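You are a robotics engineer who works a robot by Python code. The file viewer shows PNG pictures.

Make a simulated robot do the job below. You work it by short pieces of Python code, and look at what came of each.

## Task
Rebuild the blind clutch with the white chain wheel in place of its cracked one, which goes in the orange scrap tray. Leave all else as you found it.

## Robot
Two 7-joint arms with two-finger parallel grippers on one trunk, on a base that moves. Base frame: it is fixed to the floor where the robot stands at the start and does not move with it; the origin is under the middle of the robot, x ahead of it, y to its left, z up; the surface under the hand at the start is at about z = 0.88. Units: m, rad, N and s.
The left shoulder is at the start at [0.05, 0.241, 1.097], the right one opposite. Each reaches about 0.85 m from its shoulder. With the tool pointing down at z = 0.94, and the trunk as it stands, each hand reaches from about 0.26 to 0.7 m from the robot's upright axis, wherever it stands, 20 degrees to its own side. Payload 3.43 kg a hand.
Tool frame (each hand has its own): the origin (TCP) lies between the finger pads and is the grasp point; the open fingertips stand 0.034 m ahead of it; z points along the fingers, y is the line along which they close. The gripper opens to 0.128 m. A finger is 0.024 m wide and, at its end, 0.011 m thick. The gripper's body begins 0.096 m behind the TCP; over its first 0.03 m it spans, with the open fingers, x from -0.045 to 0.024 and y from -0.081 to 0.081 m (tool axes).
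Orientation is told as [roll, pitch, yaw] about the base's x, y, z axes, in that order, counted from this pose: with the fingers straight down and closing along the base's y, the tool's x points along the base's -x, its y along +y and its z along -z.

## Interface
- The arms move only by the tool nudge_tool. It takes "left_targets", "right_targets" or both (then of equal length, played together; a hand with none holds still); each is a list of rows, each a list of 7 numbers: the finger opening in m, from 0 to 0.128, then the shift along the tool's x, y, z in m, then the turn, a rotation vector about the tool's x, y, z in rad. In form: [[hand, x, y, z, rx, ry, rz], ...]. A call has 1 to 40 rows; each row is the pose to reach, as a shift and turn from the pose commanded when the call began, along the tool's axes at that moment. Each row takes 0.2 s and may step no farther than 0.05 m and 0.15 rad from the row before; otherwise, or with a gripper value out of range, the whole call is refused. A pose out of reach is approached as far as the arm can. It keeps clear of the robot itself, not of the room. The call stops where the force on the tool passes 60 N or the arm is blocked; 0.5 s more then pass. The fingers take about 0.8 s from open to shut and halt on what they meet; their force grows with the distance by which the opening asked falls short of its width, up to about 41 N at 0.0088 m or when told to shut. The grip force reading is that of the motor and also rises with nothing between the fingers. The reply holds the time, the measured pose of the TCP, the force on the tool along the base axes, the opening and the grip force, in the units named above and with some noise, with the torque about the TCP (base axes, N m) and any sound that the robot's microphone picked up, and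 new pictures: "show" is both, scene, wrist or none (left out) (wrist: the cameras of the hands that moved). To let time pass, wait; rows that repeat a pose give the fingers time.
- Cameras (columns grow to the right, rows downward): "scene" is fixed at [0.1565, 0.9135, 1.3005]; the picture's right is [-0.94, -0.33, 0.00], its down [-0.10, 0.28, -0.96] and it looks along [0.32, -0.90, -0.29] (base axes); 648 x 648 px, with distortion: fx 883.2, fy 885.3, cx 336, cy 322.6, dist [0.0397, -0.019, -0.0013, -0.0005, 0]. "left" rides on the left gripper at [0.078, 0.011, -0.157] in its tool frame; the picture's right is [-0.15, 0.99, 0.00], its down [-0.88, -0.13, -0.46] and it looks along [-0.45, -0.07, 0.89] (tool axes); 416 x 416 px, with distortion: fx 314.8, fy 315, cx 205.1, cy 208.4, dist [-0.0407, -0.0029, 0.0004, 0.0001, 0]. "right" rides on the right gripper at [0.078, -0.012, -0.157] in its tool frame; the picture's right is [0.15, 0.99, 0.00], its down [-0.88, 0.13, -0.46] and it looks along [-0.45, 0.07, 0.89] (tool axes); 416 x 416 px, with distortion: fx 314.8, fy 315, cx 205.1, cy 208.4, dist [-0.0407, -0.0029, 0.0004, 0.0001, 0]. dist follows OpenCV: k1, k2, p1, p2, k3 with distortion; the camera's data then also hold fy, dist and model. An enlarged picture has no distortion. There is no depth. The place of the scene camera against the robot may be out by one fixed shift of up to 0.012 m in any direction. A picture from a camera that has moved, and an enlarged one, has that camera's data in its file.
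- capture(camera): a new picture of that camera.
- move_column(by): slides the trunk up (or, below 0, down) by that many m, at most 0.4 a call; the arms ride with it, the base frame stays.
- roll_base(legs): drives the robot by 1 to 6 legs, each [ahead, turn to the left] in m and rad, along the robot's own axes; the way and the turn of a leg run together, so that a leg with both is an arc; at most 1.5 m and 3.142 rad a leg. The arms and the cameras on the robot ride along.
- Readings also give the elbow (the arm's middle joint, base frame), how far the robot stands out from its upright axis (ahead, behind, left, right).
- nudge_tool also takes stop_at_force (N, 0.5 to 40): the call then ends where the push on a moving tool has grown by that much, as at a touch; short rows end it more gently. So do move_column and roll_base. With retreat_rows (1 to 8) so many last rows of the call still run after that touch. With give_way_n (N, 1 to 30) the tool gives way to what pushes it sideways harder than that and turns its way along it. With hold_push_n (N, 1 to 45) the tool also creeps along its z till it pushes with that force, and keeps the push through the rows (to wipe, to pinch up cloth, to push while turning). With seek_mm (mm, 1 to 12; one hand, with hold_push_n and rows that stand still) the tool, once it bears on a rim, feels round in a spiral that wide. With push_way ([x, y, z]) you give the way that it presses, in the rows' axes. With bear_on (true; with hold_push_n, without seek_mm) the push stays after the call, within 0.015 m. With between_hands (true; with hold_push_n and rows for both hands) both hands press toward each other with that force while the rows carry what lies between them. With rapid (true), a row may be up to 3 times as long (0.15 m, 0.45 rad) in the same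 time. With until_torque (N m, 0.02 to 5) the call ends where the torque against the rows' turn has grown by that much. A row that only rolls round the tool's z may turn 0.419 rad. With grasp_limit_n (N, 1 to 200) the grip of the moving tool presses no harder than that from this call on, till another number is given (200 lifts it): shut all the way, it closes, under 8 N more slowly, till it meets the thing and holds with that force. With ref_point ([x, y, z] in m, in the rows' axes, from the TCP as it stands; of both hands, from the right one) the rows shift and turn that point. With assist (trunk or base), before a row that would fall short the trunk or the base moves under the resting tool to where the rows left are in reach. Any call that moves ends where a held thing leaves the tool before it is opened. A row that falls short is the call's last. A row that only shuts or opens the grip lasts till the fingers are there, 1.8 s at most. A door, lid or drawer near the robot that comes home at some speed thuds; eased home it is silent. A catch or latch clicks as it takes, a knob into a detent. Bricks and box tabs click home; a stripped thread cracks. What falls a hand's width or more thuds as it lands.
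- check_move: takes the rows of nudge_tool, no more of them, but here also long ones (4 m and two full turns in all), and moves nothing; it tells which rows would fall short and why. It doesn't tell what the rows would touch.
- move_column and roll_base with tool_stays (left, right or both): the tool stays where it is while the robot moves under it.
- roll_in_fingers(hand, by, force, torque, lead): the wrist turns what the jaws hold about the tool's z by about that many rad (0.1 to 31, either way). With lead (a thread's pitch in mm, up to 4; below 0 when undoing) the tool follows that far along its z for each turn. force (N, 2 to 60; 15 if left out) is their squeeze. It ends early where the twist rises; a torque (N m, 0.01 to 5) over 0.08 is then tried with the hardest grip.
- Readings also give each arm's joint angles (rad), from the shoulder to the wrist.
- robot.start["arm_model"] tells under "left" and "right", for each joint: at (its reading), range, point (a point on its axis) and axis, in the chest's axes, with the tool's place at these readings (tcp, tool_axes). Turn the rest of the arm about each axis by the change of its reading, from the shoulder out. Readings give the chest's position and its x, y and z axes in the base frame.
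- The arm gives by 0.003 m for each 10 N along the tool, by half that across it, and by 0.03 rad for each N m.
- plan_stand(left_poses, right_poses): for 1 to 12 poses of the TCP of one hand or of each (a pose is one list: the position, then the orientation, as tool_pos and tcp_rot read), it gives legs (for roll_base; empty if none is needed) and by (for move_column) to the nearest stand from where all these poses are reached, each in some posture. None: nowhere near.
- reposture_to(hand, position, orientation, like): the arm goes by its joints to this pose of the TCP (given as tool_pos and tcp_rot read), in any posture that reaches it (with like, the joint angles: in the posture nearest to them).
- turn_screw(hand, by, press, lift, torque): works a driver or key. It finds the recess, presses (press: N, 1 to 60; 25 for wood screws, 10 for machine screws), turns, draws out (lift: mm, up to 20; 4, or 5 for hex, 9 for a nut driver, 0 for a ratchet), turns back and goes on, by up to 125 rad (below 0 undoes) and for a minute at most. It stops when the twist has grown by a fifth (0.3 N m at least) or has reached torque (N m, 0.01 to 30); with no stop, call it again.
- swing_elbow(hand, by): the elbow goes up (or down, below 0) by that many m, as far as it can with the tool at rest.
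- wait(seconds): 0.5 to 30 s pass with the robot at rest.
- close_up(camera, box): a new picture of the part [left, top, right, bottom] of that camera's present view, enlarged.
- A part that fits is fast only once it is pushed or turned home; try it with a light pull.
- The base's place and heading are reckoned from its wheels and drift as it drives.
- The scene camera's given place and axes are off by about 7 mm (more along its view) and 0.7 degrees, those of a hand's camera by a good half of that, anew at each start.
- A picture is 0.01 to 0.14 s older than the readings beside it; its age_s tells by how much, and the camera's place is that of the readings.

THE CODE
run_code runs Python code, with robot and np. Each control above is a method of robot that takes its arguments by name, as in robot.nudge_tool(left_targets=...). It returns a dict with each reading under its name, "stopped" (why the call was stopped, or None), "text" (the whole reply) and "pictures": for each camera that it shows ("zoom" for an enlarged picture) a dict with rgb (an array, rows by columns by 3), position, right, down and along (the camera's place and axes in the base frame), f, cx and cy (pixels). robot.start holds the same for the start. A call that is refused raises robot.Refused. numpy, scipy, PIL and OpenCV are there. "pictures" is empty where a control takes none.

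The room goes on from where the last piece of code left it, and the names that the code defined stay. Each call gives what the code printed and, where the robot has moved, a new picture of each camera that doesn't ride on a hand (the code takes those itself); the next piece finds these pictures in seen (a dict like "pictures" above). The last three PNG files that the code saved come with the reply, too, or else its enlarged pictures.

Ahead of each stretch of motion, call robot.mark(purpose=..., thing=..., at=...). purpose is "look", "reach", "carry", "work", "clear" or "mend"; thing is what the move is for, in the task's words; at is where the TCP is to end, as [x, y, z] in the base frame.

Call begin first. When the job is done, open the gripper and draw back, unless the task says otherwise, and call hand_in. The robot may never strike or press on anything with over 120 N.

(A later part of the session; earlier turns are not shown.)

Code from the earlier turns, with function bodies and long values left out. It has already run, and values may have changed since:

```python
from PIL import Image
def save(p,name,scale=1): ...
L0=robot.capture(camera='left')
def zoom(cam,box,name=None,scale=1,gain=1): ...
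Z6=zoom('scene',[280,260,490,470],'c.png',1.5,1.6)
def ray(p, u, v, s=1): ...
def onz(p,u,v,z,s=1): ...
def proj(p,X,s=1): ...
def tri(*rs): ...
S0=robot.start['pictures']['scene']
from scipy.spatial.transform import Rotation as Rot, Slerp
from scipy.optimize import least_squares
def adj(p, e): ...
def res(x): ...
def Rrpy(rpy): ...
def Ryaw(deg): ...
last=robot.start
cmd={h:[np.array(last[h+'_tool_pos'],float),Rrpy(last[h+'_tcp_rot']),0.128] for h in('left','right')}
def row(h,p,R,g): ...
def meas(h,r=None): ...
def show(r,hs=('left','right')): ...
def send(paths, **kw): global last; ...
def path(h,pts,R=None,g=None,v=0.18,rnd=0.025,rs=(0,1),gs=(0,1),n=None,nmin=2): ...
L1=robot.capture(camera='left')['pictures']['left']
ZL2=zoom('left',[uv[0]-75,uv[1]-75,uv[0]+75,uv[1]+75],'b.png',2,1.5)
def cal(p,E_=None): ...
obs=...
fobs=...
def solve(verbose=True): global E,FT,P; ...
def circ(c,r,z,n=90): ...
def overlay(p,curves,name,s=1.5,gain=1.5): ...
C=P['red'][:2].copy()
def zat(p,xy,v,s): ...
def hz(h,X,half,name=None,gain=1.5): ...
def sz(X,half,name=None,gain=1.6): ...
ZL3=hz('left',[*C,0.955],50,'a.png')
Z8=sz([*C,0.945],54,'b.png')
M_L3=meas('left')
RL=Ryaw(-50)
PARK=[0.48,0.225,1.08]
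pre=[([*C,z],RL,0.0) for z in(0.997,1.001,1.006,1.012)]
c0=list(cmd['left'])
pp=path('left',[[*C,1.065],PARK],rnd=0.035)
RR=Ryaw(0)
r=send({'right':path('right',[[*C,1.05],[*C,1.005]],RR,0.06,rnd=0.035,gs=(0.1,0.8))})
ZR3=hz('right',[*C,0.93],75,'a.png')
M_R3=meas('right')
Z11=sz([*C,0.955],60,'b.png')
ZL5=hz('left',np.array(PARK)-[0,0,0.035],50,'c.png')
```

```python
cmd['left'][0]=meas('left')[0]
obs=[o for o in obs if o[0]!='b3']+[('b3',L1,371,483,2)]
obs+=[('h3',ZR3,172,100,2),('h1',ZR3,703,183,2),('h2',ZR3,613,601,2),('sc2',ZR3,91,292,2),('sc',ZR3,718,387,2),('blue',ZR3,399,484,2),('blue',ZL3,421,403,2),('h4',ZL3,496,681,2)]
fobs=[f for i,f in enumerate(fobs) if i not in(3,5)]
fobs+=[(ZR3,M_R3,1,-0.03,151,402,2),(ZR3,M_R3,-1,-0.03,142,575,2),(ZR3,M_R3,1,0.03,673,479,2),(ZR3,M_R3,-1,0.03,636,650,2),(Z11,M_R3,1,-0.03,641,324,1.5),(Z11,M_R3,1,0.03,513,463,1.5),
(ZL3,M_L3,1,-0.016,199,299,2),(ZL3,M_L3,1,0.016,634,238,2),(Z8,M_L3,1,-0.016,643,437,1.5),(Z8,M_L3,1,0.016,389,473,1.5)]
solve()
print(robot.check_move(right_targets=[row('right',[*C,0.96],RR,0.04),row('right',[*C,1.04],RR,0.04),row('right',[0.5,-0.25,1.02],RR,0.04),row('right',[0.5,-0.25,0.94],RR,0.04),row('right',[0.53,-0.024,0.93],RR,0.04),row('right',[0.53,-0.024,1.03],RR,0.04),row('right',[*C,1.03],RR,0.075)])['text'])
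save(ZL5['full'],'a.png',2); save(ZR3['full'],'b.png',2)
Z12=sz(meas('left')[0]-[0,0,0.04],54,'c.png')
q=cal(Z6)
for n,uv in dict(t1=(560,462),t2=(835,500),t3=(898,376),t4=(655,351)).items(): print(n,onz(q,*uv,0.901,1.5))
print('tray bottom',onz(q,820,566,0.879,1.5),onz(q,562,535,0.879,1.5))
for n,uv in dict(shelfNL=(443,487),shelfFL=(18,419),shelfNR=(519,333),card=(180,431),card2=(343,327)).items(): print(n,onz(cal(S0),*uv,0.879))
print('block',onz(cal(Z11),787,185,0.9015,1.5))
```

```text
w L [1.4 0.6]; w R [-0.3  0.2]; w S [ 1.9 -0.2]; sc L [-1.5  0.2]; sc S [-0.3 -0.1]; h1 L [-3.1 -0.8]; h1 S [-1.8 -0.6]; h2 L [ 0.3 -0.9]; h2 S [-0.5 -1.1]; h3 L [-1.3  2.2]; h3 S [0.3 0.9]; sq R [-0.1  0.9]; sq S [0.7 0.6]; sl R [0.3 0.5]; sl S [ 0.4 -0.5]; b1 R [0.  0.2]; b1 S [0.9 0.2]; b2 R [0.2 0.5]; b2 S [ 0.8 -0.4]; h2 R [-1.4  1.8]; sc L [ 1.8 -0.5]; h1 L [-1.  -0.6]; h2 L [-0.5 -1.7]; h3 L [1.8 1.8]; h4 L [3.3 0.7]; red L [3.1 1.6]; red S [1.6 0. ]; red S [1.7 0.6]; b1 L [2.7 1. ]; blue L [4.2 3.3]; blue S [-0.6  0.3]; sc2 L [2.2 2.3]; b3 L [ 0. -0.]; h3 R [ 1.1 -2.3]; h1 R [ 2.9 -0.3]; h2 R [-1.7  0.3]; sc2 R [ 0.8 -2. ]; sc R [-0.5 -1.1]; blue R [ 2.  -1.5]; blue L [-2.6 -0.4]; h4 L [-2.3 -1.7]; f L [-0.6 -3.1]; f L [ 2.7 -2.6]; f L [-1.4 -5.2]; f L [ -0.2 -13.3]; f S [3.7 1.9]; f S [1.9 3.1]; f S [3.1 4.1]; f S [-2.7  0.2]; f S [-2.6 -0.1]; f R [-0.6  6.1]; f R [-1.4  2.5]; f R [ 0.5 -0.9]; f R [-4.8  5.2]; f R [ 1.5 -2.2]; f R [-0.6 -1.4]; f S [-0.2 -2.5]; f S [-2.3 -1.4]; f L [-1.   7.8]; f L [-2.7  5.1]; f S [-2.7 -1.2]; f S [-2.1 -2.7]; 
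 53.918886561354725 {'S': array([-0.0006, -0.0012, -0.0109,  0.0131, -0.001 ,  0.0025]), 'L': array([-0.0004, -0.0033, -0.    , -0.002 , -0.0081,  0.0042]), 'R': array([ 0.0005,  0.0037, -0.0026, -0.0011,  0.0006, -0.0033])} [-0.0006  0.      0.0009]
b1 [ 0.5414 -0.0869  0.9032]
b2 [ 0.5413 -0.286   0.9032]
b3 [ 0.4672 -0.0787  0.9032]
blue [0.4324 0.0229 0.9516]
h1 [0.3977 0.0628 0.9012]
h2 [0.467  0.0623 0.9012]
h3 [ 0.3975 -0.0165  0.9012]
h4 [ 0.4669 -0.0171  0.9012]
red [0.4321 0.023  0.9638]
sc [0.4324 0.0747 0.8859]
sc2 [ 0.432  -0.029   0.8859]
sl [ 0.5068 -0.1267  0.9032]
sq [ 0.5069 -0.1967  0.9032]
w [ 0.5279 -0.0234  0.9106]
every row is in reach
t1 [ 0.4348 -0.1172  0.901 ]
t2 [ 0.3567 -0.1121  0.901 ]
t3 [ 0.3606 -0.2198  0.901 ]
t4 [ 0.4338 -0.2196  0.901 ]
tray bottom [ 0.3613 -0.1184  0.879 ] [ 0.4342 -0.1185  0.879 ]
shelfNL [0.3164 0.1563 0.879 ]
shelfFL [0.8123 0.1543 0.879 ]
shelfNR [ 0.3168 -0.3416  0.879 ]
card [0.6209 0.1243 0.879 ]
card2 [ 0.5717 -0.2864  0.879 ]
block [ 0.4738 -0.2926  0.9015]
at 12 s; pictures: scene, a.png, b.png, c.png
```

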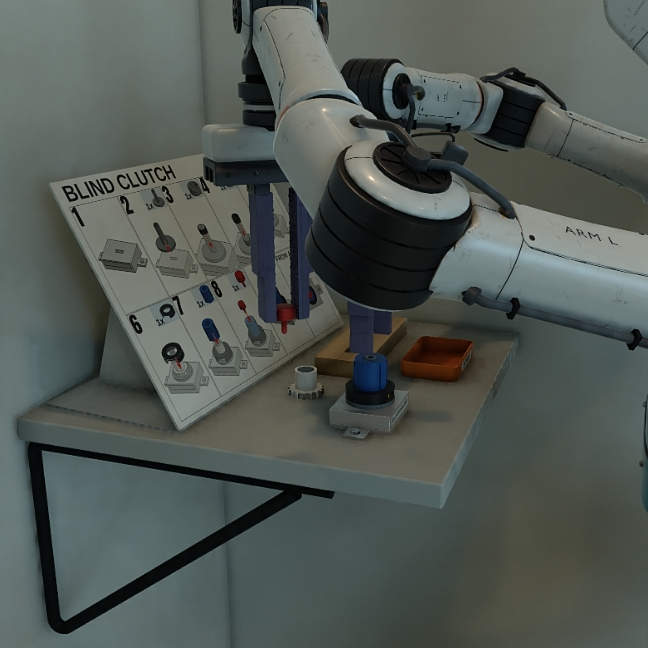

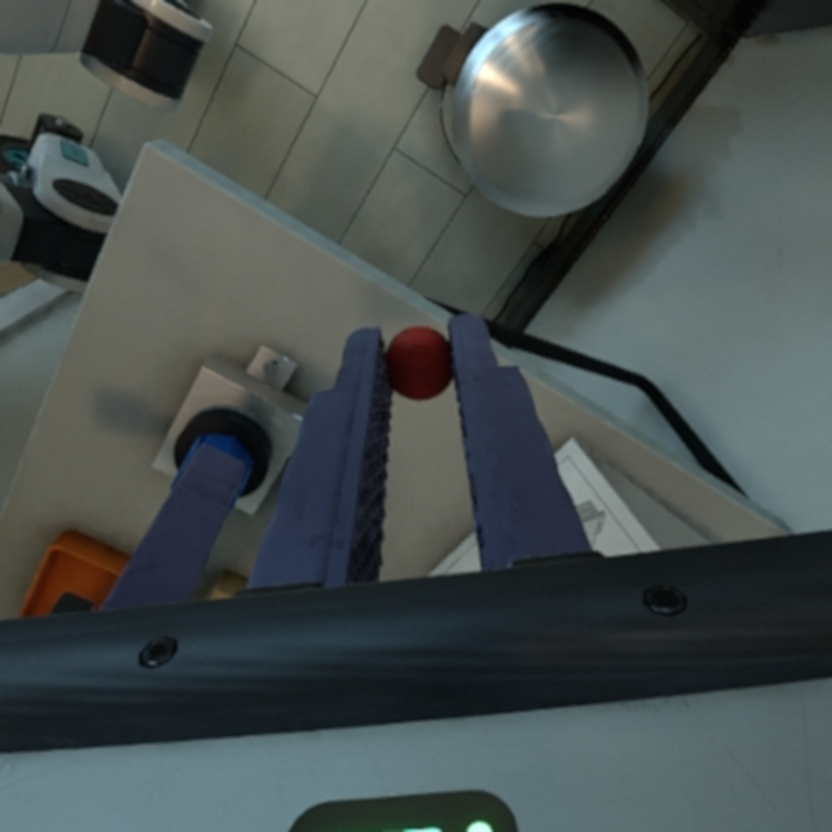

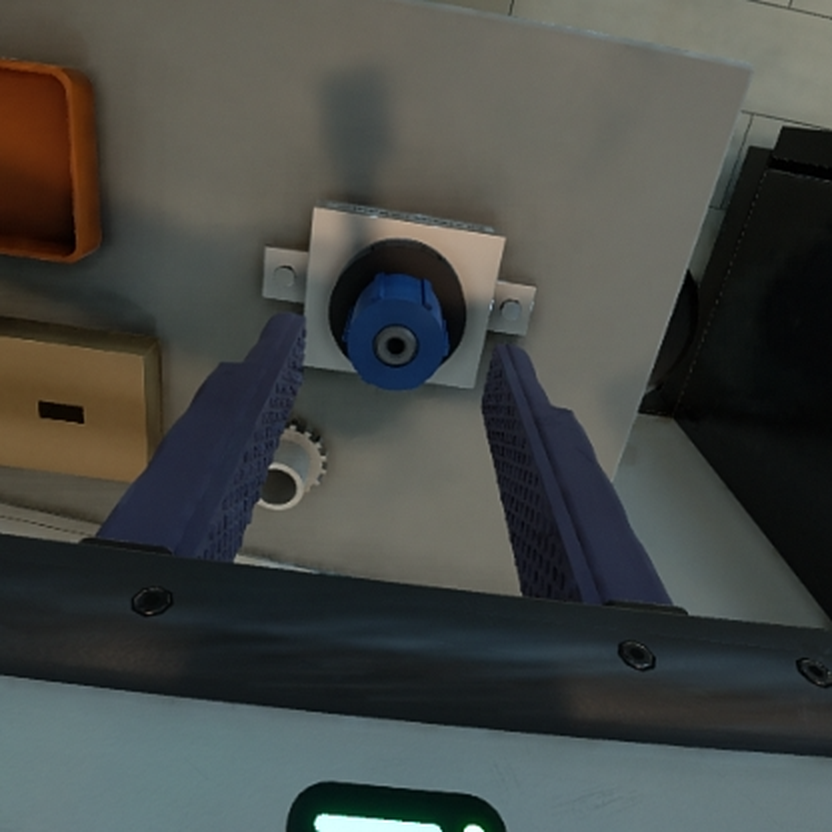

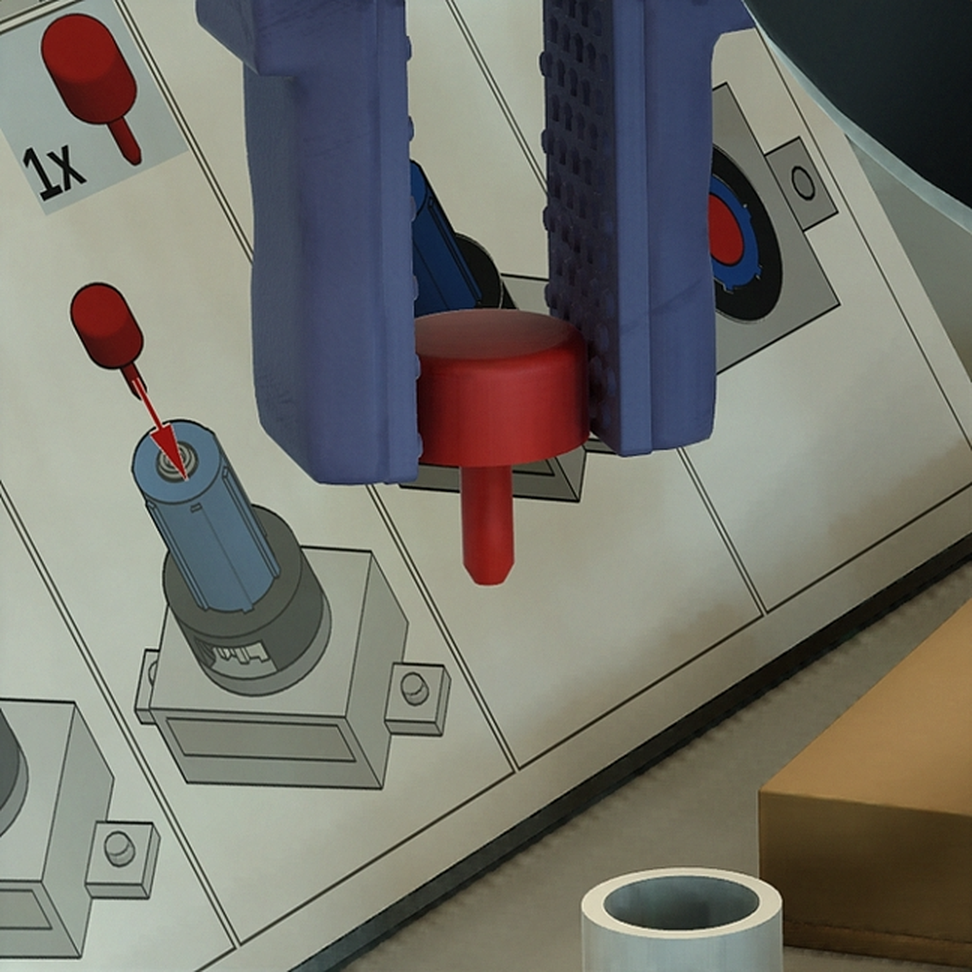

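```python
pL0=L0['pictures']['left']
im=np.clip(np.asarray(pL0['rgb']).astype(float)*2,0,255).astype(np.uint8)[0:160,0:160]
Image.fromarray(im).resize((960,960),Image.LANCZOS).save('a.png')
for uv in[(167,232),(125,85)]: print('skirting',onz(cal(pL0),*uv,0,2))
for uv in[(200,20),(229,620)]:
    o,d=ray(cal(S0),*uv); print('corner',[o+d*(x-o[0])/d[0] for x in(0.815,0.83,0.85)])
print('front wall',onz(cal(pL0),440,397,0.07,2),onz(cal(ZL5['full']),600,260,0.07,2))
sc=robot.capture(camera='scene')['pictures']['scene']
q=dict(sc);q['rgb']=np.clip(np.asarray(sc['rgb'])*1.7,0,255);save(q,'b.png',1.5)
print(last['stands out'],last['right_elbow'])
print(robot.check_move(right_targets=[row('right',[0.40,-0.16,0.93],RR,0.04)]))
```

```text
skirting [ 0.4318 -0.3387  0.    ]
skirting [ 0.1685 -0.3327  0.    ]
corner [array([ 0.815 , -0.3406,  1.3178]), array([ 0.83  , -0.3691,  1.3184]), array([ 0.85  , -0.4071,  1.3192])]
corner [array([ 0.815 , -0.3383,  0.2686]), array([ 0.83  , -0.3667,  0.2453]), array([ 0.85  , -0.4047,  0.2143])]
front wall [0.8357 0.1473 0.07  ] [0.8767 0.1935 0.07  ]
[0.533, 0.28, 0.467, 0.316] [0.3436, -0.2609, 1.1993]
{'stopped': None, 'text': 'every row is in reach', 'every row is in reach': '', 'pictures': {}}
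at 12 s; pictures: scene, a.png, b.png
```

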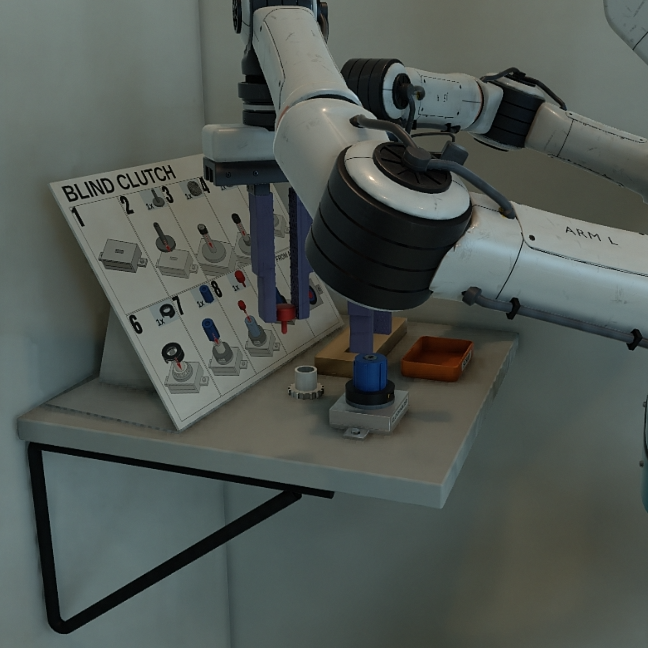

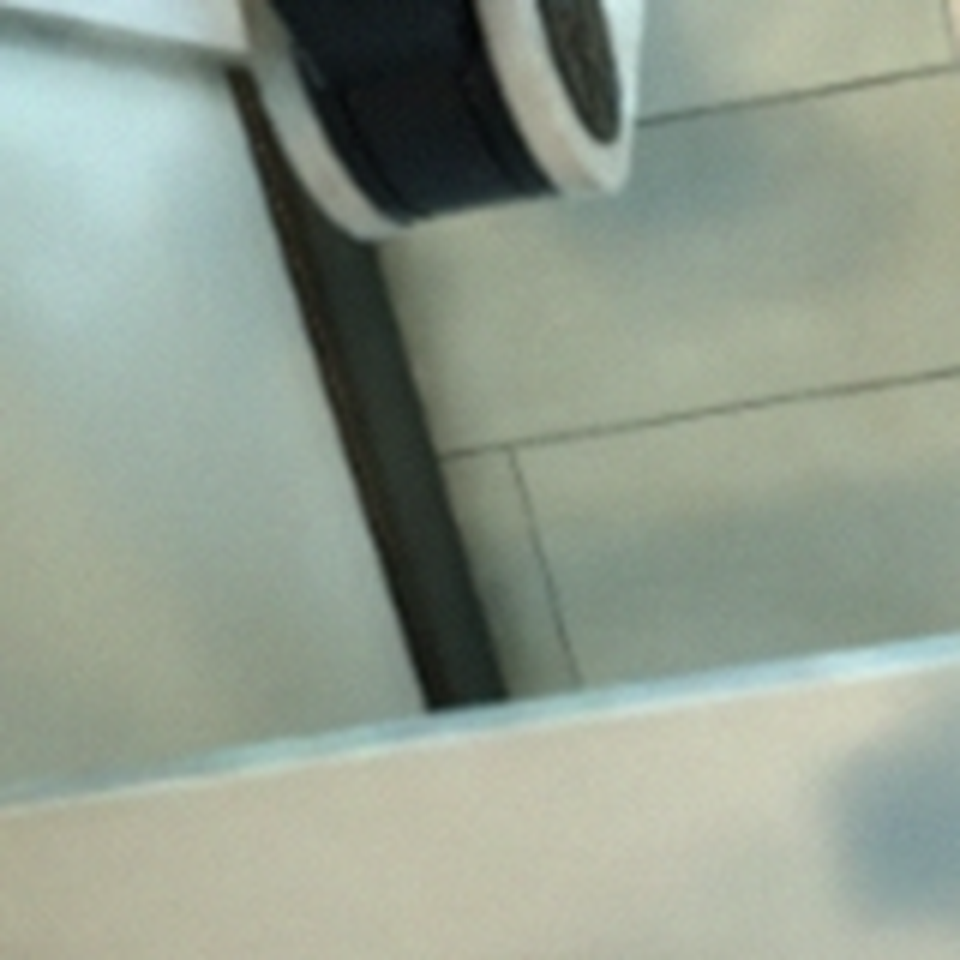

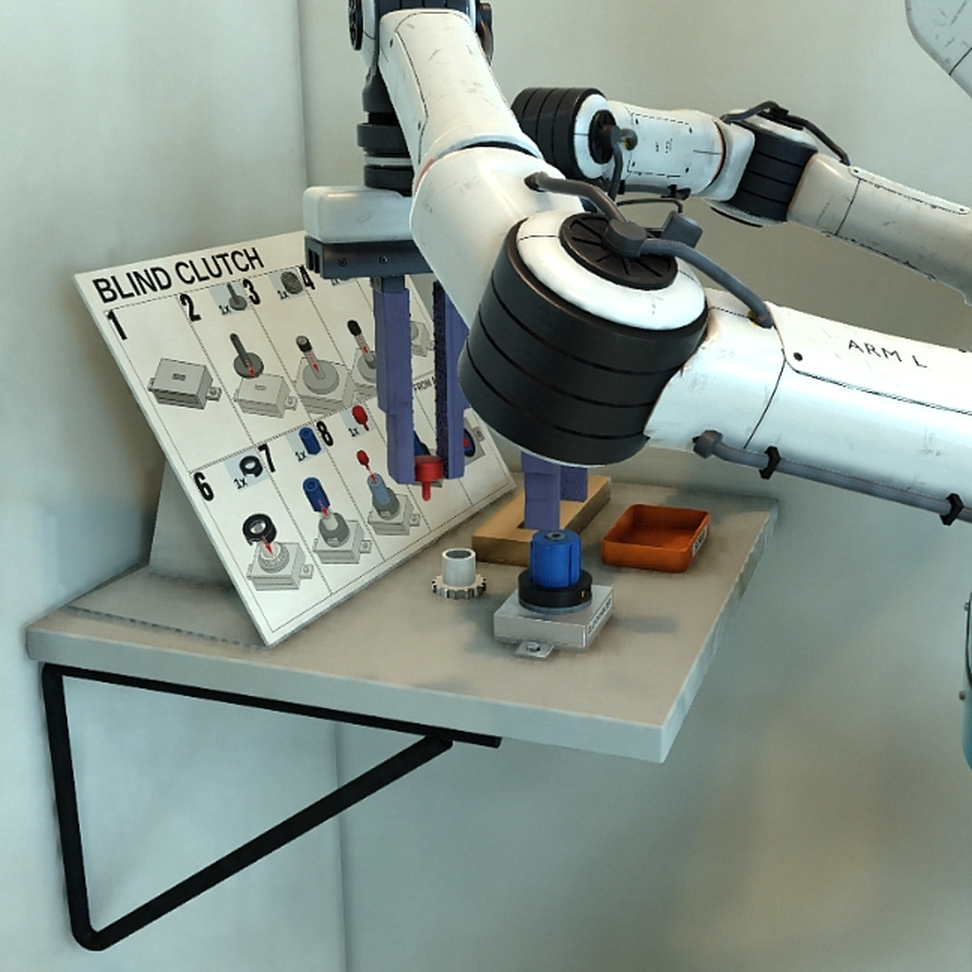

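```python
AM=robot.start['arm_model']; CH=np.array([0,0.0005,1.0972])
def fk(h,q):
    m=AM[h]; R=np.eye(3); t=np.zeros(3); pts=[];ax=[]
    for i in range(7):
        p=R@np.array(m['point'][i])+t; a=R@np.array(m['axis'][i]); a/=np.linalg.norm(a); pts.append(p+CH);ax.append(a)
        Ri=Rot.from_rotvec(a*(q[i]-m['at'][i])).as_matrix(); R=Ri@R; t=Ri@(t-p)+p
    return R@np.array(m['tcp'])+t+CH,R@np.array(m['tool_axes']).T,np.array(pts),np.array(ax)
def jac(h,q):
    p,R,pts,ax=fk(h,q); return np.vstack([np.cross(ax,p-pts).T,ax.T]),p,R,pts
def ik(h,q,pt,Rt,it=6):
    q=np.array(q,float); lim=np.array(AM[h]['range'])
    for _ in range(it):
        J,p,R,_=jac(h,q); e=np.r_[pt-p,Rot.from_matrix(Rt@R.T).as_rotvec()]
        dq=J.T@np.linalg.solve(J@J.T+1e-6*np.eye(6),e)
        bad=((q+dq<lim[:,0])|(q+dq>lim[:,1]))
        if bad.any():
            d0=np.where(bad,np.clip(q+dq,lim[:,0],lim[:,1])-q,0); J2=J*(~bad); dq=d0+J2.T@np.linalg.solve(J2@J2.T+1e-6*np.eye(6),e-J@d0)
        q=np.clip(q+dq,lim[:,0],lim[:,1])
    return q
def follow(h,q,targets,step=0.01):
    out=[];q=np.array(q,float)
    for pt,Rt in targets:
        p0,Ra,_,_=fk(h,q); pt=np.array(pt,float); rv=Rot.from_matrix(Rt@Ra.T).as_rotvec(); n=max(1,int(np.linalg.norm(pt-p0)/step),int(np.linalg.norm(rv)/0.05))
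        ymin=0
        for k in range(1,n+1):
            q=ik(h,q,p0+(pt-p0)*k/n,Rot.from_rotvec(rv*k/n).as_matrix()@Ra,3); ymin=min(ymin,fk(h,q)[2][3][1])
        out.append((q.copy(),fk(h,q)[2][3],round(float(ymin),4),round(float(np.linalg.norm(fk(h,q)[0]-pt)),4)))
    return out
print(follow('right',robot.start['right_joint angles'],[([*C,1.05],RR),([*C,1.005],RR)])[-1],last['right_joint angles'])
print(follow('left',robot.start['left_joint angles'],[([*C,1.06],RL),([*C,1.02],RL),([*C,0.995],RL)]))
def swivel(h,q,n=60,d=0.03):
    q=np.array(q,float); p0,Ra,_,_=fk(h,q); out=[]; lim=np.array(AM[h]['range']); prev=None
    for _ in range(n):
        J,p,R,pts=jac(h,q); nv=np.linalg.svd(J)[2][-1]
        if prev is None:
            if fk(h,q+0.01*nv)[2][3][2]<pts[3][2]: nv=-nv
        elif nv@prev<0: nv=-nv
        prev=nv; q2=q+d*nv
        if (q2<lim[:,0]).any() or (q2>lim[:,1]).any(): break
        q=ik(h,q2,p0,Ra,2); out.append((q.copy(),fk(h,q)[2][3]))
    return out
qn=np.array(last['right_joint angles'])
for n,t in dict(clutch=[*C,0.945],white=[0.528,-0.023,0.925],block=[0.507,-0.127,0.94],tray=[0.40,-0.15,0.93],far=[0.53,0.05,0.92],left=[0.43,0.12,0.92]).items():
    o=follow('right',qn,[(t,RR)])[-1]; s=swivel('right',o[0]); print(n,o[:2],'\n   up:',s[-1])
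```

```text
(array([ 1.8427,  0.124 , -1.4562,  1.435 , -1.3194,  1.7497, -1.7923]), array([ 0.3481, -0.2592,  1.1827]), -0.2592, 0.0) [1.908, 0.129, -1.539, 1.442, -1.251, 1.684, -1.806]
[(array([ 1.8181,  0.2072, -1.2507,  1.4533, -1.3568,  1.9591, -2.6864]), array([0.3464, 0.2869, 1.1785]), 0.0, 0.0), (array([ 1.7477,  0.2356, -1.2875,  1.5316, -1.4025,  1.8977, -2.6656]), array([0.3501, 0.2954, 1.1565]), 0.0, 0.0), (array([ 1.7048,  0.2504, -1.313 ,  1.5712, -1.4352,  1.8595, -2.6567]), array([0.3517, 0.2998, 1.143 ]), 0.0, 0.0)]
clutch (array([ 1.8164,  0.1453, -1.607 ,  1.5101, -1.3282,  1.5855, -1.7795]), array([ 0.3506, -0.2657,  1.1718])) 
   up: (array([ 2.4888, -0.2168, -2.4864,  1.5103, -0.2818,  1.003 , -2.3381]), array([ 0.2449, -0.162 ,  1.326 ]))
white (array([ 1.7501,  0.1542, -1.6485,  1.1811, -1.388 ,  1.5924, -2.1197]), array([ 0.3547, -0.2685,  1.1509])) 
   up: (array([ 2.2317, -0.1386, -2.5651,  1.1813, -0.4077,  1.1327, -2.4864]), array([ 0.3015, -0.187 ,  1.2715]))
block (array([ 1.7836,  0.4846, -1.6324,  1.4805, -1.3867,  1.6256, -2.1465]), array([ 0.3275, -0.3674,  1.1559])) 
   up: (array([ 2.3498,  0.1631, -2.5608,  1.4807, -0.5818,  1.084 , -2.5063]), array([ 0.2807, -0.2801,  1.3015]))
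tray (array([ 1.8049,  0.7182, -1.6179,  1.9813, -1.3665,  1.5989, -1.8799]), array([ 0.2901, -0.4296,  1.1535])) 
   up: (array([ 2.5509,  0.3321, -2.5546,  1.9814, -0.7315,  0.9259, -2.273 ]), array([ 0.2291, -0.3312,  1.3343]))
far (array([ 1.7351, -0.0898, -1.654 ,  0.922 , -1.3814,  1.5923, -2.1345]), array([ 0.3531, -0.1929,  1.1458])) 
   up: (array([ 2.1322, -0.3233, -2.5557,  0.9223, -0.354 ,  1.2326, -2.4389]), array([ 0.3048, -0.1316,  1.2377]))
left (array([ 1.7742, -0.169 , -1.6366,  1.1935, -1.3475,  1.5527, -1.7878]), array([ 0.3463, -0.1688,  1.157 ])) 
   up: (array([ 2.2871, -0.3964, -2.3514,  1.1937, -0.4087,  1.1175, -2.1519]), array([ 0.2708, -0.1078,  1.2708]))
at 12 s; pictures: none, as the robot has not moved
```

```python
def tilt(az,deg,yaw=0):
    # wrist displaced toward azimuth az
    a=np.radians(az); return Rot.from_rotvec(np.radians(deg)*np.array([-np.sin(a),np.cos(a),0])).as_matrix()@Ryaw(yaw)
for dz in(0,0.07,0.13):
    CH=np.array([0,0.0005,1.0972+dz])
    q0=follow('right',qn,[([*C,1.005],RR)])[-1][0]; sw=[(q0,fk('right',q0)[2][3])]+swivel('right',q0)
    for i in(0,12,24,36):
        if i>=len(sw): continue
        q1,e1=sw[i]; print('dz',dz,'elbow',e1,q1.round(2))
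        o=follow('right',q1,[([0.51,-0.12,0.99],RR),([0.51,-0.12,0.94],RR)]); print('     block',o[0][2],o[1][2],o[1][0].round(2))
        for az,t in((0,0),(60,15),(60,25),(60,35)):
            Rt=tilt(az,t); tip=np.array([0.402,-0.155,0.897]); p=tip-Rt[:,2]*0.034
            o=follow('right',q1,[(p+[0,0.005,0.04],Rt),(p,Rt)]); print('     tray',az,t,o[0][2],o[1][2],o[0][0][5].round(2),o[1][0].round(2),o[1][3])
CH=np.array([0,0.0005,1.0972])
```

```text
dz 0 elbow [ 0.3425 -0.2605  1.2   ] [ 1.91  0.13 -1.54  1.44 -1.25  1.69 -1.81]
     block -0.3542 -0.3605 [ 1.78  0.46 -1.63  1.46 -1.39  1.63 -2.15]
     tray 0 0 -0.4259 -0.4328 1.68 [ 1.8   0.73 -1.61  1.98 -1.37  1.61 -1.89] 0.0
     tray 60 15 -0.3664 -0.3726 1.86 [ 1.82  0.5  -1.69  1.77 -1.3   1.79 -1.89] 0.0
     tray 60 25 -0.3253 -0.3308 1.97 [ 1.82  0.36 -1.75  1.61 -1.26  1.9  -1.91] 0.0
     tray 60 35 -0.2789 -0.2823 2.01 [ 1.88  0.2  -1.92  1.45 -1.16  1.94 -1.97] 0.0
dz 0 elbow [ 0.3245 -0.2572  1.2418] [ 2.07  0.12 -1.75  1.44 -1.07  1.54 -1.88]
     block -0.3491 -0.3537 [ 1.94  0.43 -1.87  1.46 -1.22  1.48 -2.19]
     tray 0 0 -0.4208 -0.4257 1.5 [ 2.03  0.7  -1.89  1.98 -1.25  1.43 -1.94] 0.0
     tray 60 15 -0.3573 -0.3615 1.69 [ 2.02  0.46 -1.93  1.77 -1.16  1.61 -1.95] 0.0
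     tray 60 25 -0.3139 -0.3174 1.81 [ 1.99  0.31 -1.97  1.61 -1.12  1.74 -1.97] 0.0
     tray 60 35 -0.2713 -0.274 1.94 [ 1.95  0.17 -2.02  1.45 -1.09  1.87 -2.01] 0.0
dz 0 elbow [ 0.3019 -0.2449  1.279 ] [ 2.22  0.07 -1.95  1.44 -0.88  1.4  -1.97]
     block -0.335 -0.3375 [ 2.09  0.37 -2.1   1.46 -1.04  1.34 -2.25]
     tray 0 0 -0.4034 -0.4059 1.33 [ 2.25  0.62 -2.16  1.98 -1.11  1.25 -2.02] 0.0
     tray 60 15 -0.3369 -0.3386 1.53 [ 2.2   0.37 -2.16  1.77 -1.01  1.45 -2.04] 0.0
     tray 60 25 -0.2925 -0.2938 1.67 [ 2.15  0.22 -2.19  1.61 -0.96  1.59 -2.07] 0.0
     tray 60 35 -0.2497 -0.2506 1.81 [ 2.08  0.08 -2.22  1.45 -0.93  1.73 -2.1 ] 0.0
dz 0 elbow [ 0.2764 -0.2245  1.3094] [ 2.36  0.   -2.14  1.44 -0.67  1.29 -2.09]
     block -0.3125 -0.313 [ 2.22  0.28 -2.32  1.46 -0.84  1.21 -2.35]
     tray 0 0 -0.3724 -0.3723 1.16 [ 2.44  0.48 -2.4   1.98 -0.92  1.06 -2.14] 0.0
     tray 60 15 -0.3056 -0.3055 1.39 [ 2.35  0.25 -2.37  1.77 -0.83  1.29 -2.16] 0.0
     tray 60 25 -0.2622 -0.2621 1.54 [ 2.28  0.11 -2.38  1.61 -0.79  1.45 -2.18] 0.0
     tray 60 35 -0.2246 -0.2211 1.69 [ 2.19 -0.02 -2.41  1.45 -0.76  1.61 -2.21] 0.0
dz 0.07 elbow [ 0.3517 -0.2661  1.237 ] [ 1.8   0.15 -1.62  1.52 -1.34  1.57 -1.78]
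     block -0.3617 -0.3629 [ 1.68  0.47 -1.71  1.49 -1.46  1.49 -2.13]
     tray 0 0 -0.4296 -0.4332 1.53 [ 1.71  0.73 -1.73  2.   -1.51  1.47 -1.88] 0.0
     tray 60 15 -0.368 -0.3709 1.72 [ 1.73  0.5  -1.79  1.79 -1.41  1.66 -1.88] 0.0
     tray 60 25 -0.3251 -0.3272 1.84 [ 1.72  0.34 -1.84  1.62 -1.36  1.77 -1.9 ] 0.0
     tray 60 35 -0.2822 -0.2833 1.96 [ 1.69  0.2  -1.9   1.44 -1.32  1.9  -1.94] 0.0
dz 0.07 elbow [ 0.3381 -0.2591  1.282 ] [ 1.97  0.12 -1.82  1.52 -1.16  1.41 -1.83]
     block -0.3537 -0.3539 [ 1.84  0.43 -1.94  1.49 -1.3   1.34 -2.16]
     tray 0 0 -0.4197 -0.4211 1.35 [ 1.94  0.68 -2.    2.   -1.39  1.28 -1.9 ] 0.0
     tray 60 15 -0.3544 -0.3551 1.55 [ 1.92  0.44 -2.03  1.79 -1.26  1.47 -1.92] 0.0
     tray 60 25 -0.3098 -0.3101 1.68 [ 1.88  0.28 -2.06  1.62 -1.2   1.61 -1.95] 0.0
     tray 60 35 -0.2658 -0.2659 1.81 [ 1.83  0.14 -2.1   1.44 -1.15  1.75 -1.99] 0.0
dz 0.07 elbow [ 0.3194 -0.2432  1.322 ] [ 2.12  0.07 -2.01  1.52 -0.97  1.26 -1.91]
     block -0.337 -0.3367 [ 1.99  0.36 -2.17  1.49 -1.12  1.2  -2.22]
     tray 0 0 -0.3967 -0.3965 1.16 [ 2.15  0.57 -2.26  2.   -1.24  1.08 -1.96] 0.0
     tray 60 15 -0.3297 -0.3294 1.38 [ 2.09  0.33 -2.25  1.79 -1.1   1.3  -1.99] 0.0
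     tray 60 25 -0.285 -0.2847 1.52 [ 2.03  0.19 -2.26  1.62 -1.03  1.45 -2.03] 0.0
     tray 60 35 -0.2439 -0.2416 1.68 [ 1.96  0.05 -2.29  1.44 -0.99  1.61 -2.07] 0.0
dz 0.07 elbow [ 0.297  -0.22    1.3545] [ 2.26 -0.01 -2.19  1.52 -0.76  1.13 -2.03]
     block -0.3124 -0.3116 [ 2.11  0.26 -2.37  1.49 -0.91  1.07 -2.31]
     tray 0 0 -0.3598 -0.3586 0.97 [ 2.32  0.41 -2.49  2.   -1.04  0.87 -2.07] 0.0
     tray 60 15 -0.295 -0.294 1.22 [ 2.23  0.2  -2.44  1.79 -0.91  1.13 -2.1 ] 0.0
     tray 60 25 -0.2525 -0.2517 1.39 [ 2.15  0.07 -2.44  1.62 -0.85  1.31 -2.13] 0.0
     tray 60 35 -0.22 -0.2115 1.56 [ 2.06 -0.06 -2.46  1.44 -0.81  1.49 -2.16] 0.0
dz 0.13 elbow [ 0.357  -0.2663  1.2676] [ 1.71  0.15 -1.69  1.55 -1.43  1.47 -1.76]
     block -0.3623 -0.3619 [ 1.6   0.46 -1.78  1.48 -1.53  1.38 -2.13]
     tray 0 0 -0.4276 -0.4284 1.41 [ 1.63  0.71 -1.84  1.98 -1.63  1.34 -1.87] 0.0
     tray 60 15 -0.3643 -0.3646 1.61 [ 1.64  0.47 -1.88  1.76 -1.5   1.54 -1.87] 0.0
     tray 60 25 -0.3201 -0.3201 1.73 [ 1.63  0.32 -1.92  1.59 -1.43  1.67 -1.9 ] 0.0
     tray 60 35 -0.2756 -0.2753 1.86 [ 1.6   0.17 -1.96  1.39 -1.38  1.8  -1.95] 0.0
dz 0.13 elbow [ 0.348  -0.2558  1.3138] [ 1.87  0.11 -1.89  1.55 -1.25  1.3  -1.8 ]
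     block -0.3518 -0.351 [ 1.75  0.41 -2.01  1.48 -1.36  1.23 -2.15]
     tray 0 0 -0.4128 -0.4126 1.22 [ 1.85  0.64 -2.11  1.98 -1.5   1.15 -1.87] 0.0
     tray 60 15 -0.3467 -0.3464 1.43 [ 1.82  0.4  -2.11  1.76 -1.35  1.36 -1.9 ] 0.0
     tray 60 25 -0.3016 -0.3011 1.57 [ 1.78  0.24 -2.13  1.59 -1.27  1.5  -1.94] 0.0
     tray 60 35 -0.2577 -0.2564 1.71 [ 1.73  0.1  -2.16  1.39 -1.21  1.65 -1.99] 0.0
dz 0.13 elbow [ 0.3333 -0.2367  1.3548] [ 2.03  0.04 -2.08  1.55 -1.06  1.15 -1.87]
     block -0.3329 -0.3319 [ 1.89  0.33 -2.22  1.48 -1.17  1.09 -2.2 ]
     tray 0 0 -0.3838 -0.3827 1.01 [ 2.05  0.51 -2.36  1.98 -1.35  0.94 -1.9 ] 0.0
     tray 60 15 -0.3182 -0.3173 1.25 [ 1.98  0.29 -2.32  1.76 -1.18  1.18 -1.96] 0.0
     tray 60 25 -0.2743 -0.2735 1.41 [ 1.92  0.14 -2.32  1.59 -1.1   1.34 -2.  ] 0.0
     tray 60 35 -0.2371 -0.231 1.58 [ 1.84  0.01 -2.35  1.39 -1.04  1.52 -2.06] 0.0
dz 0.13 elbow [ 0.3143 -0.211   1.3878] [ 2.16 -0.05 -2.25  1.55 -0.84  1.02 -1.98]
     block -0.307 -0.3057 [ 2.    0.23 -2.42  1.48 -0.97  0.95 -2.28]
     tray 0 0 -0.3411 -0.3389 0.81 [ 2.19  0.34 -2.57  1.98 -1.15  0.73 -2.  ] 0.0
     tray 60 15 -0.2811 -0.2795 1.09 [ 2.1   0.15 -2.51  1.76 -0.98  1.01 -2.06] 0.0
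     tray 60 25 -0.2407 -0.2395 1.27 [ 2.03  0.02 -2.5   1.59 -0.91  1.2  -2.1 ] 0.0
     tray 60 35 -0.2111 -0.201 1.46 [ 1.93 -0.1  -2.52  1.39 -0.86  1.4  -2.14] 0.0
at 12 s; pictures: none, as the robot has not moved
```

```python
C_L=C.copy(); C=np.array([0.4321,0.0230])
cmd['right'][0]=meas('right')[0]; cmd['left'][0]=meas('left')[0]
PARK=[0.53,0.245,1.08]
pl=path('left',[PARK],Ryaw(-10),rs=(0,0.85)); pr=path('right',[[*C,0.961]],RR,0.048,n=len(pl))
ck=robot.check_move(left_targets=[row('left',*w) for w in pl],right_targets=[row('right',*w) for w in pr]); print(len(pl),ck['text'])
if ck['text'].startswith('every row'):
    robot.mark(purpose='reach',thing='blue drum of the blind clutch',at=[*map(float,C),0.961])
    r=send({'left':pl,'right':pr}); print(r['stands out'],r['right_elbow'],r['right_joint angles'],r['left_elbow'],r['left_joint angles'])
    ZR4=hz('right',[*C,0.94],60,'a.png'); Z13=sz([*C,0.945],54,'b.png')
```

```text
9 every row is in reach
t 14.3 stopped: None
  left [0.5295, 0.243, 1.0799] [0.001, -0.004, -0.172] F [0.8, -0.8, -0.8] T [0.02, -0.01, 0.0] gap 0.0205 grip 41.1
  right [0.4313, 0.0217, 0.961] [-0.002, -0.002, 0.0] F [-0.1, -0.2, -0.1] T [-0.01, -0.02, 0.03] gap 0.0483 grip 0.1
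   left joints allow a turn about the tool's z of : [0.349, -5.934]
   right joints allow a turn about the tool's z of : [5.411, -1.222]
[0.576, 0.28, 0.463, 0.319] [0.3465, -0.2651, 1.1835] [1.847, 0.143, -1.6, 1.499, -1.302, 1.602, -1.787] [0.288, 0.4, 1.2163] [2.035, 0.597, -1.639, 1.203, -1.276, 1.881, -2.674]
at 14 s; pictures: scene, a.png, b.png
```

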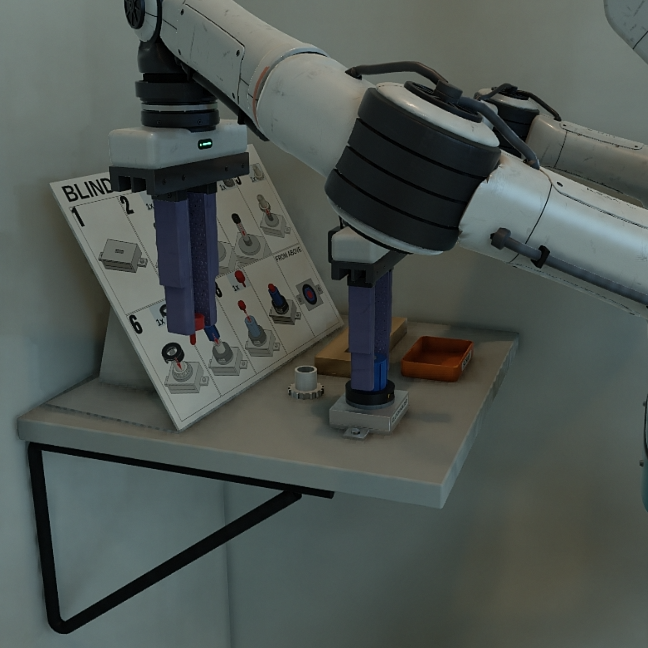

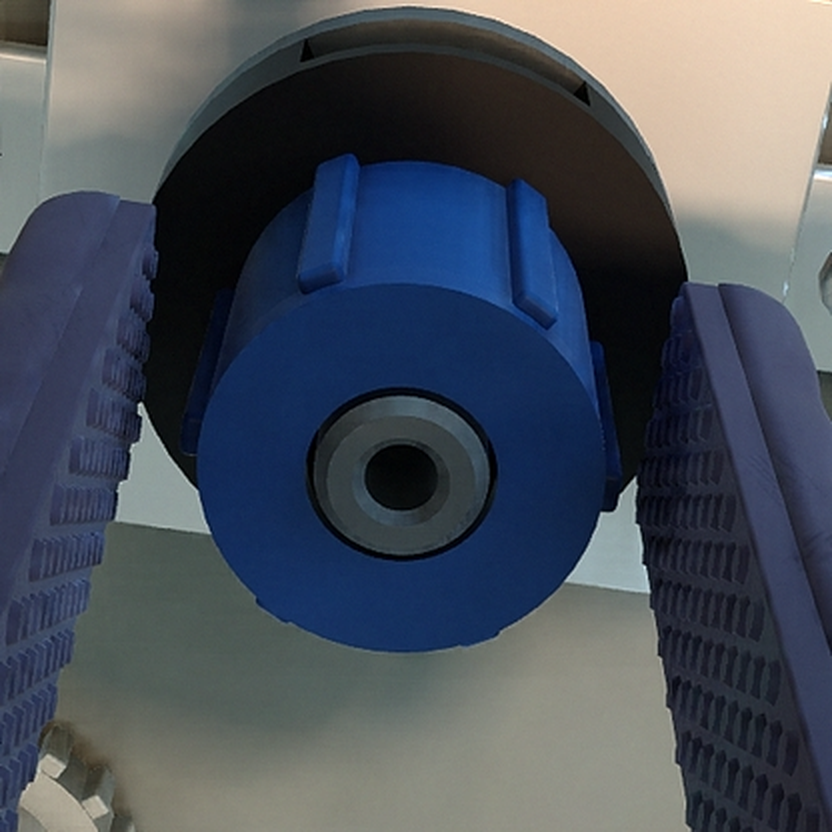

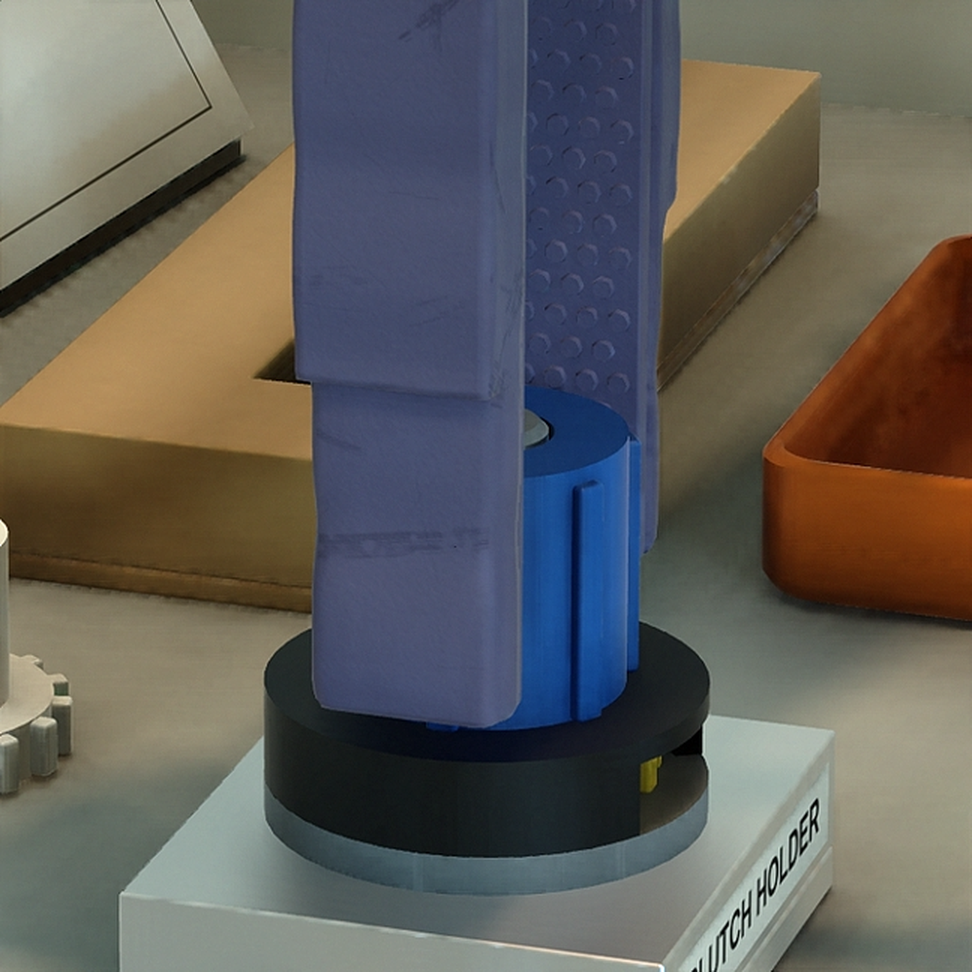

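```python
from scipy.ndimage import map_coordinates, gaussian_filter
def fitc(p,c,rad,z,w=0.0012,angs=None,it=3,fixr=False):
    q=cal(p); im=gaussian_filter(np.asarray(p['rgb']).astype(float),(0.8,0.8,0)); c=np.array(c[:2],float)
    A=np.radians(np.arange(0,360,3) if angs is None else np.array(angs))
    for k in range(it):
        ts=np.linspace(-w,w,41); pts=[];ws=[]
        for a in A:
            d=np.array([np.cos(a),np.sin(a)]); X=np.c_[c+np.outer(rad+ts,d),np.full(41,z)]; uv=proj(q,X)
            if uv.min()<1 or uv.max()>im.shape[0]-2: continue
            pr=np.stack([map_coordinates(im[...,j],[uv[:,1],uv[:,0]],order=1) for j in range(3)],1); g=np.linalg.norm(np.gradient(pr,axis=0),axis=1); i=g[1:-1].argmax()+1
            pts.append(X[i,:2]);ws.append(g[i])
        pts=np.array(pts); r0=rad
        s=least_squares(lambda x:np.linalg.norm(pts-x[:2],axis=1)-(r0 if fixr else x[2]),np.r_[c,rad],loss='cauchy',f_scale=1e-4,x_scale=1e-3); c=s.x[:2]; rad=r0 if fixr else s.x[2]; w=max(w*0.6,0.0004)
    return c,round(float(rad),5),round(float(np.mean(abs(s.fun)<1.5e-4)),2)
for p in(ZR3,ZR4,ZL2,ZL3): 
    f=fitc(p,C,0.0175,0.9516); print(f,'rel',f[0]-p['M'][0][:2],p['position'])
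print('hole',fitc(ZR4,fitc(ZR4,C,0.0175,0.9516)[0],0.0081,0.9516,w=0.0003))
q=cal(ZR4); a=onz(q,155,205,0.961-0.035,2); b=onz(q,683,283,0.961-0.035,2); print(a,b,(a+b)/2-ZR4['M'][0])
q=cal(ZR3); a=onz(q,151,402,1.0051-0.035,2); b=onz(q,673,479,1.0051-0.035,2); print(a,b,(a+b)/2-ZR3['M'][0])
Zc=zoom('scene',[190,150,310,270],'a.png',1.5,1.7)
```

```text
(array([0.4327, 0.0227]), 0.0175, 0.68) rel [ 0.0019 -0.0006] [0.3526 0.012  1.1611]
(array([0.4326, 0.0219]), 0.01743, 0.84) rel [0.0013 0.0002] [0.3538 0.0105 1.1164]
(array([0.4318, 0.0226]), 0.01751, 0.64) rel [-0.0007  0.0001] [0.3915 0.0877 1.1784]
(array([0.4325, 0.0229]), 0.0176, 0.79) rel [-0.0007 -0.0011] [0.3917 0.0918 1.1462]
hole (array([0.4326, 0.0219]), 0.0082, 0.94)
[ 0.4208 -0.0033  0.926 ] [0.4209 0.0465 0.926 ] [-0.0104 -0.0001 -0.035 ]
[ 0.4199 -0.0078  0.9701] [0.42   0.0542 0.9701] [-0.0108 -0.0001 -0.035 ]
at 14 s; pictures: a.png
```

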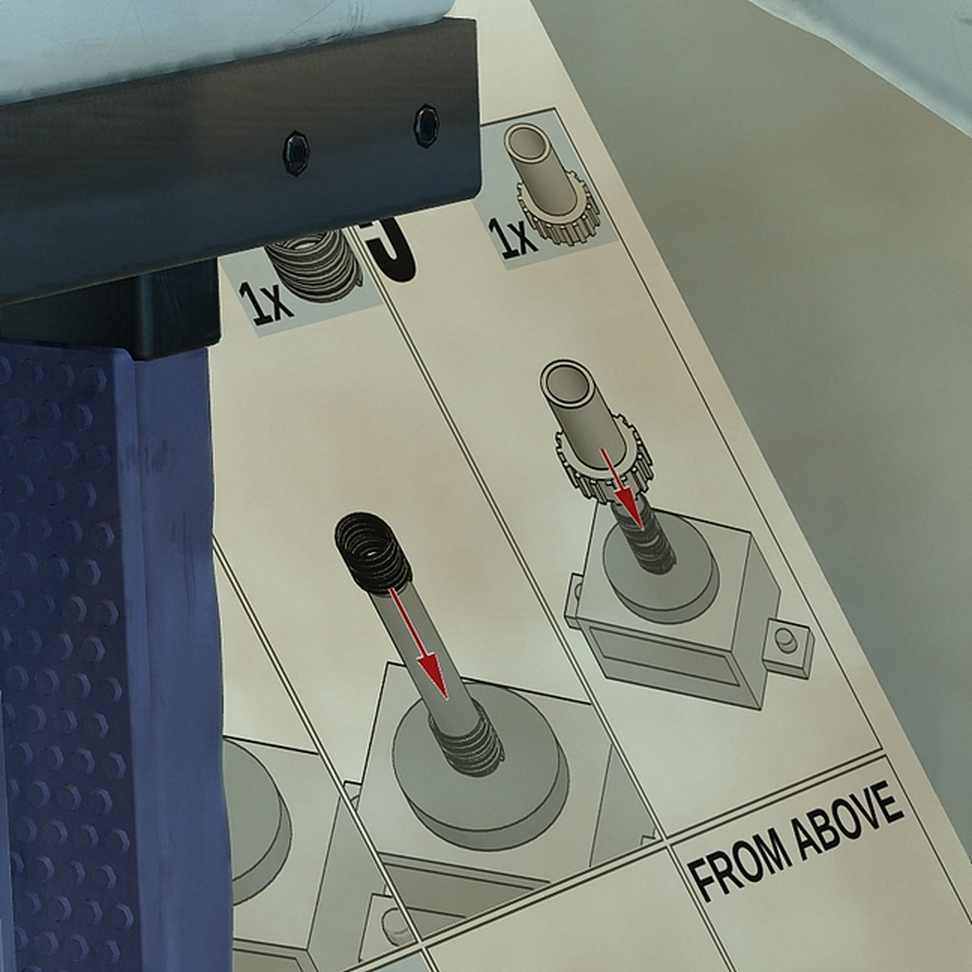

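```python
robot.mark(purpose='reach',thing='blue drum of the blind clutch',at=[*map(float,C),0.961])
r=send({'right':[([*C,0.961],RR,0.0)]},grasp_limit_n=25)
M_drum=meas('right'); ZR5=hz('right',[*C,0.94],60)
robot.mark(purpose='work',thing='blue drum of the blind clutch',at=[*map(float,C),0.981])
r=send({'right':[([*C,0.961+d],RR,0.0) for d in(0.001,0.003,0.006,0.010,0.015,0.020)]},stop_at_force=15)
ZR6=hz('right',[*C,0.96],60,'a.png'); Z14=sz([*C,0.945],54,'b.png')
```

```text
t 15.5 stopped: None
  right [0.4313, 0.0216, 0.9608] [-0.002, -0.002, 0.0] F [0.0, 0.1, 0.7] T [0.02, 0.03, 0.04] gap 0.0375 grip 22.3
   left_mean force : [-0.09, -0.11, -0.12]
   right_mean force : [0.17, 0.04, -0.02]
   right joints allow a turn about the tool's z of : [5.411, -1.222]
t 17.2 stopped: None
  right [0.4306, 0.0226, 0.9821] [-0.002, -0.002, 0.004] F [-0.2, 0.2, -0.2] T [-0.03, 0.01, -0.04] gap 0.0375 grip 22.9
   right joints allow a turn about the tool's z of : [5.411, -1.222]
at 17 s; pictures: scene, a.png, b.png
```

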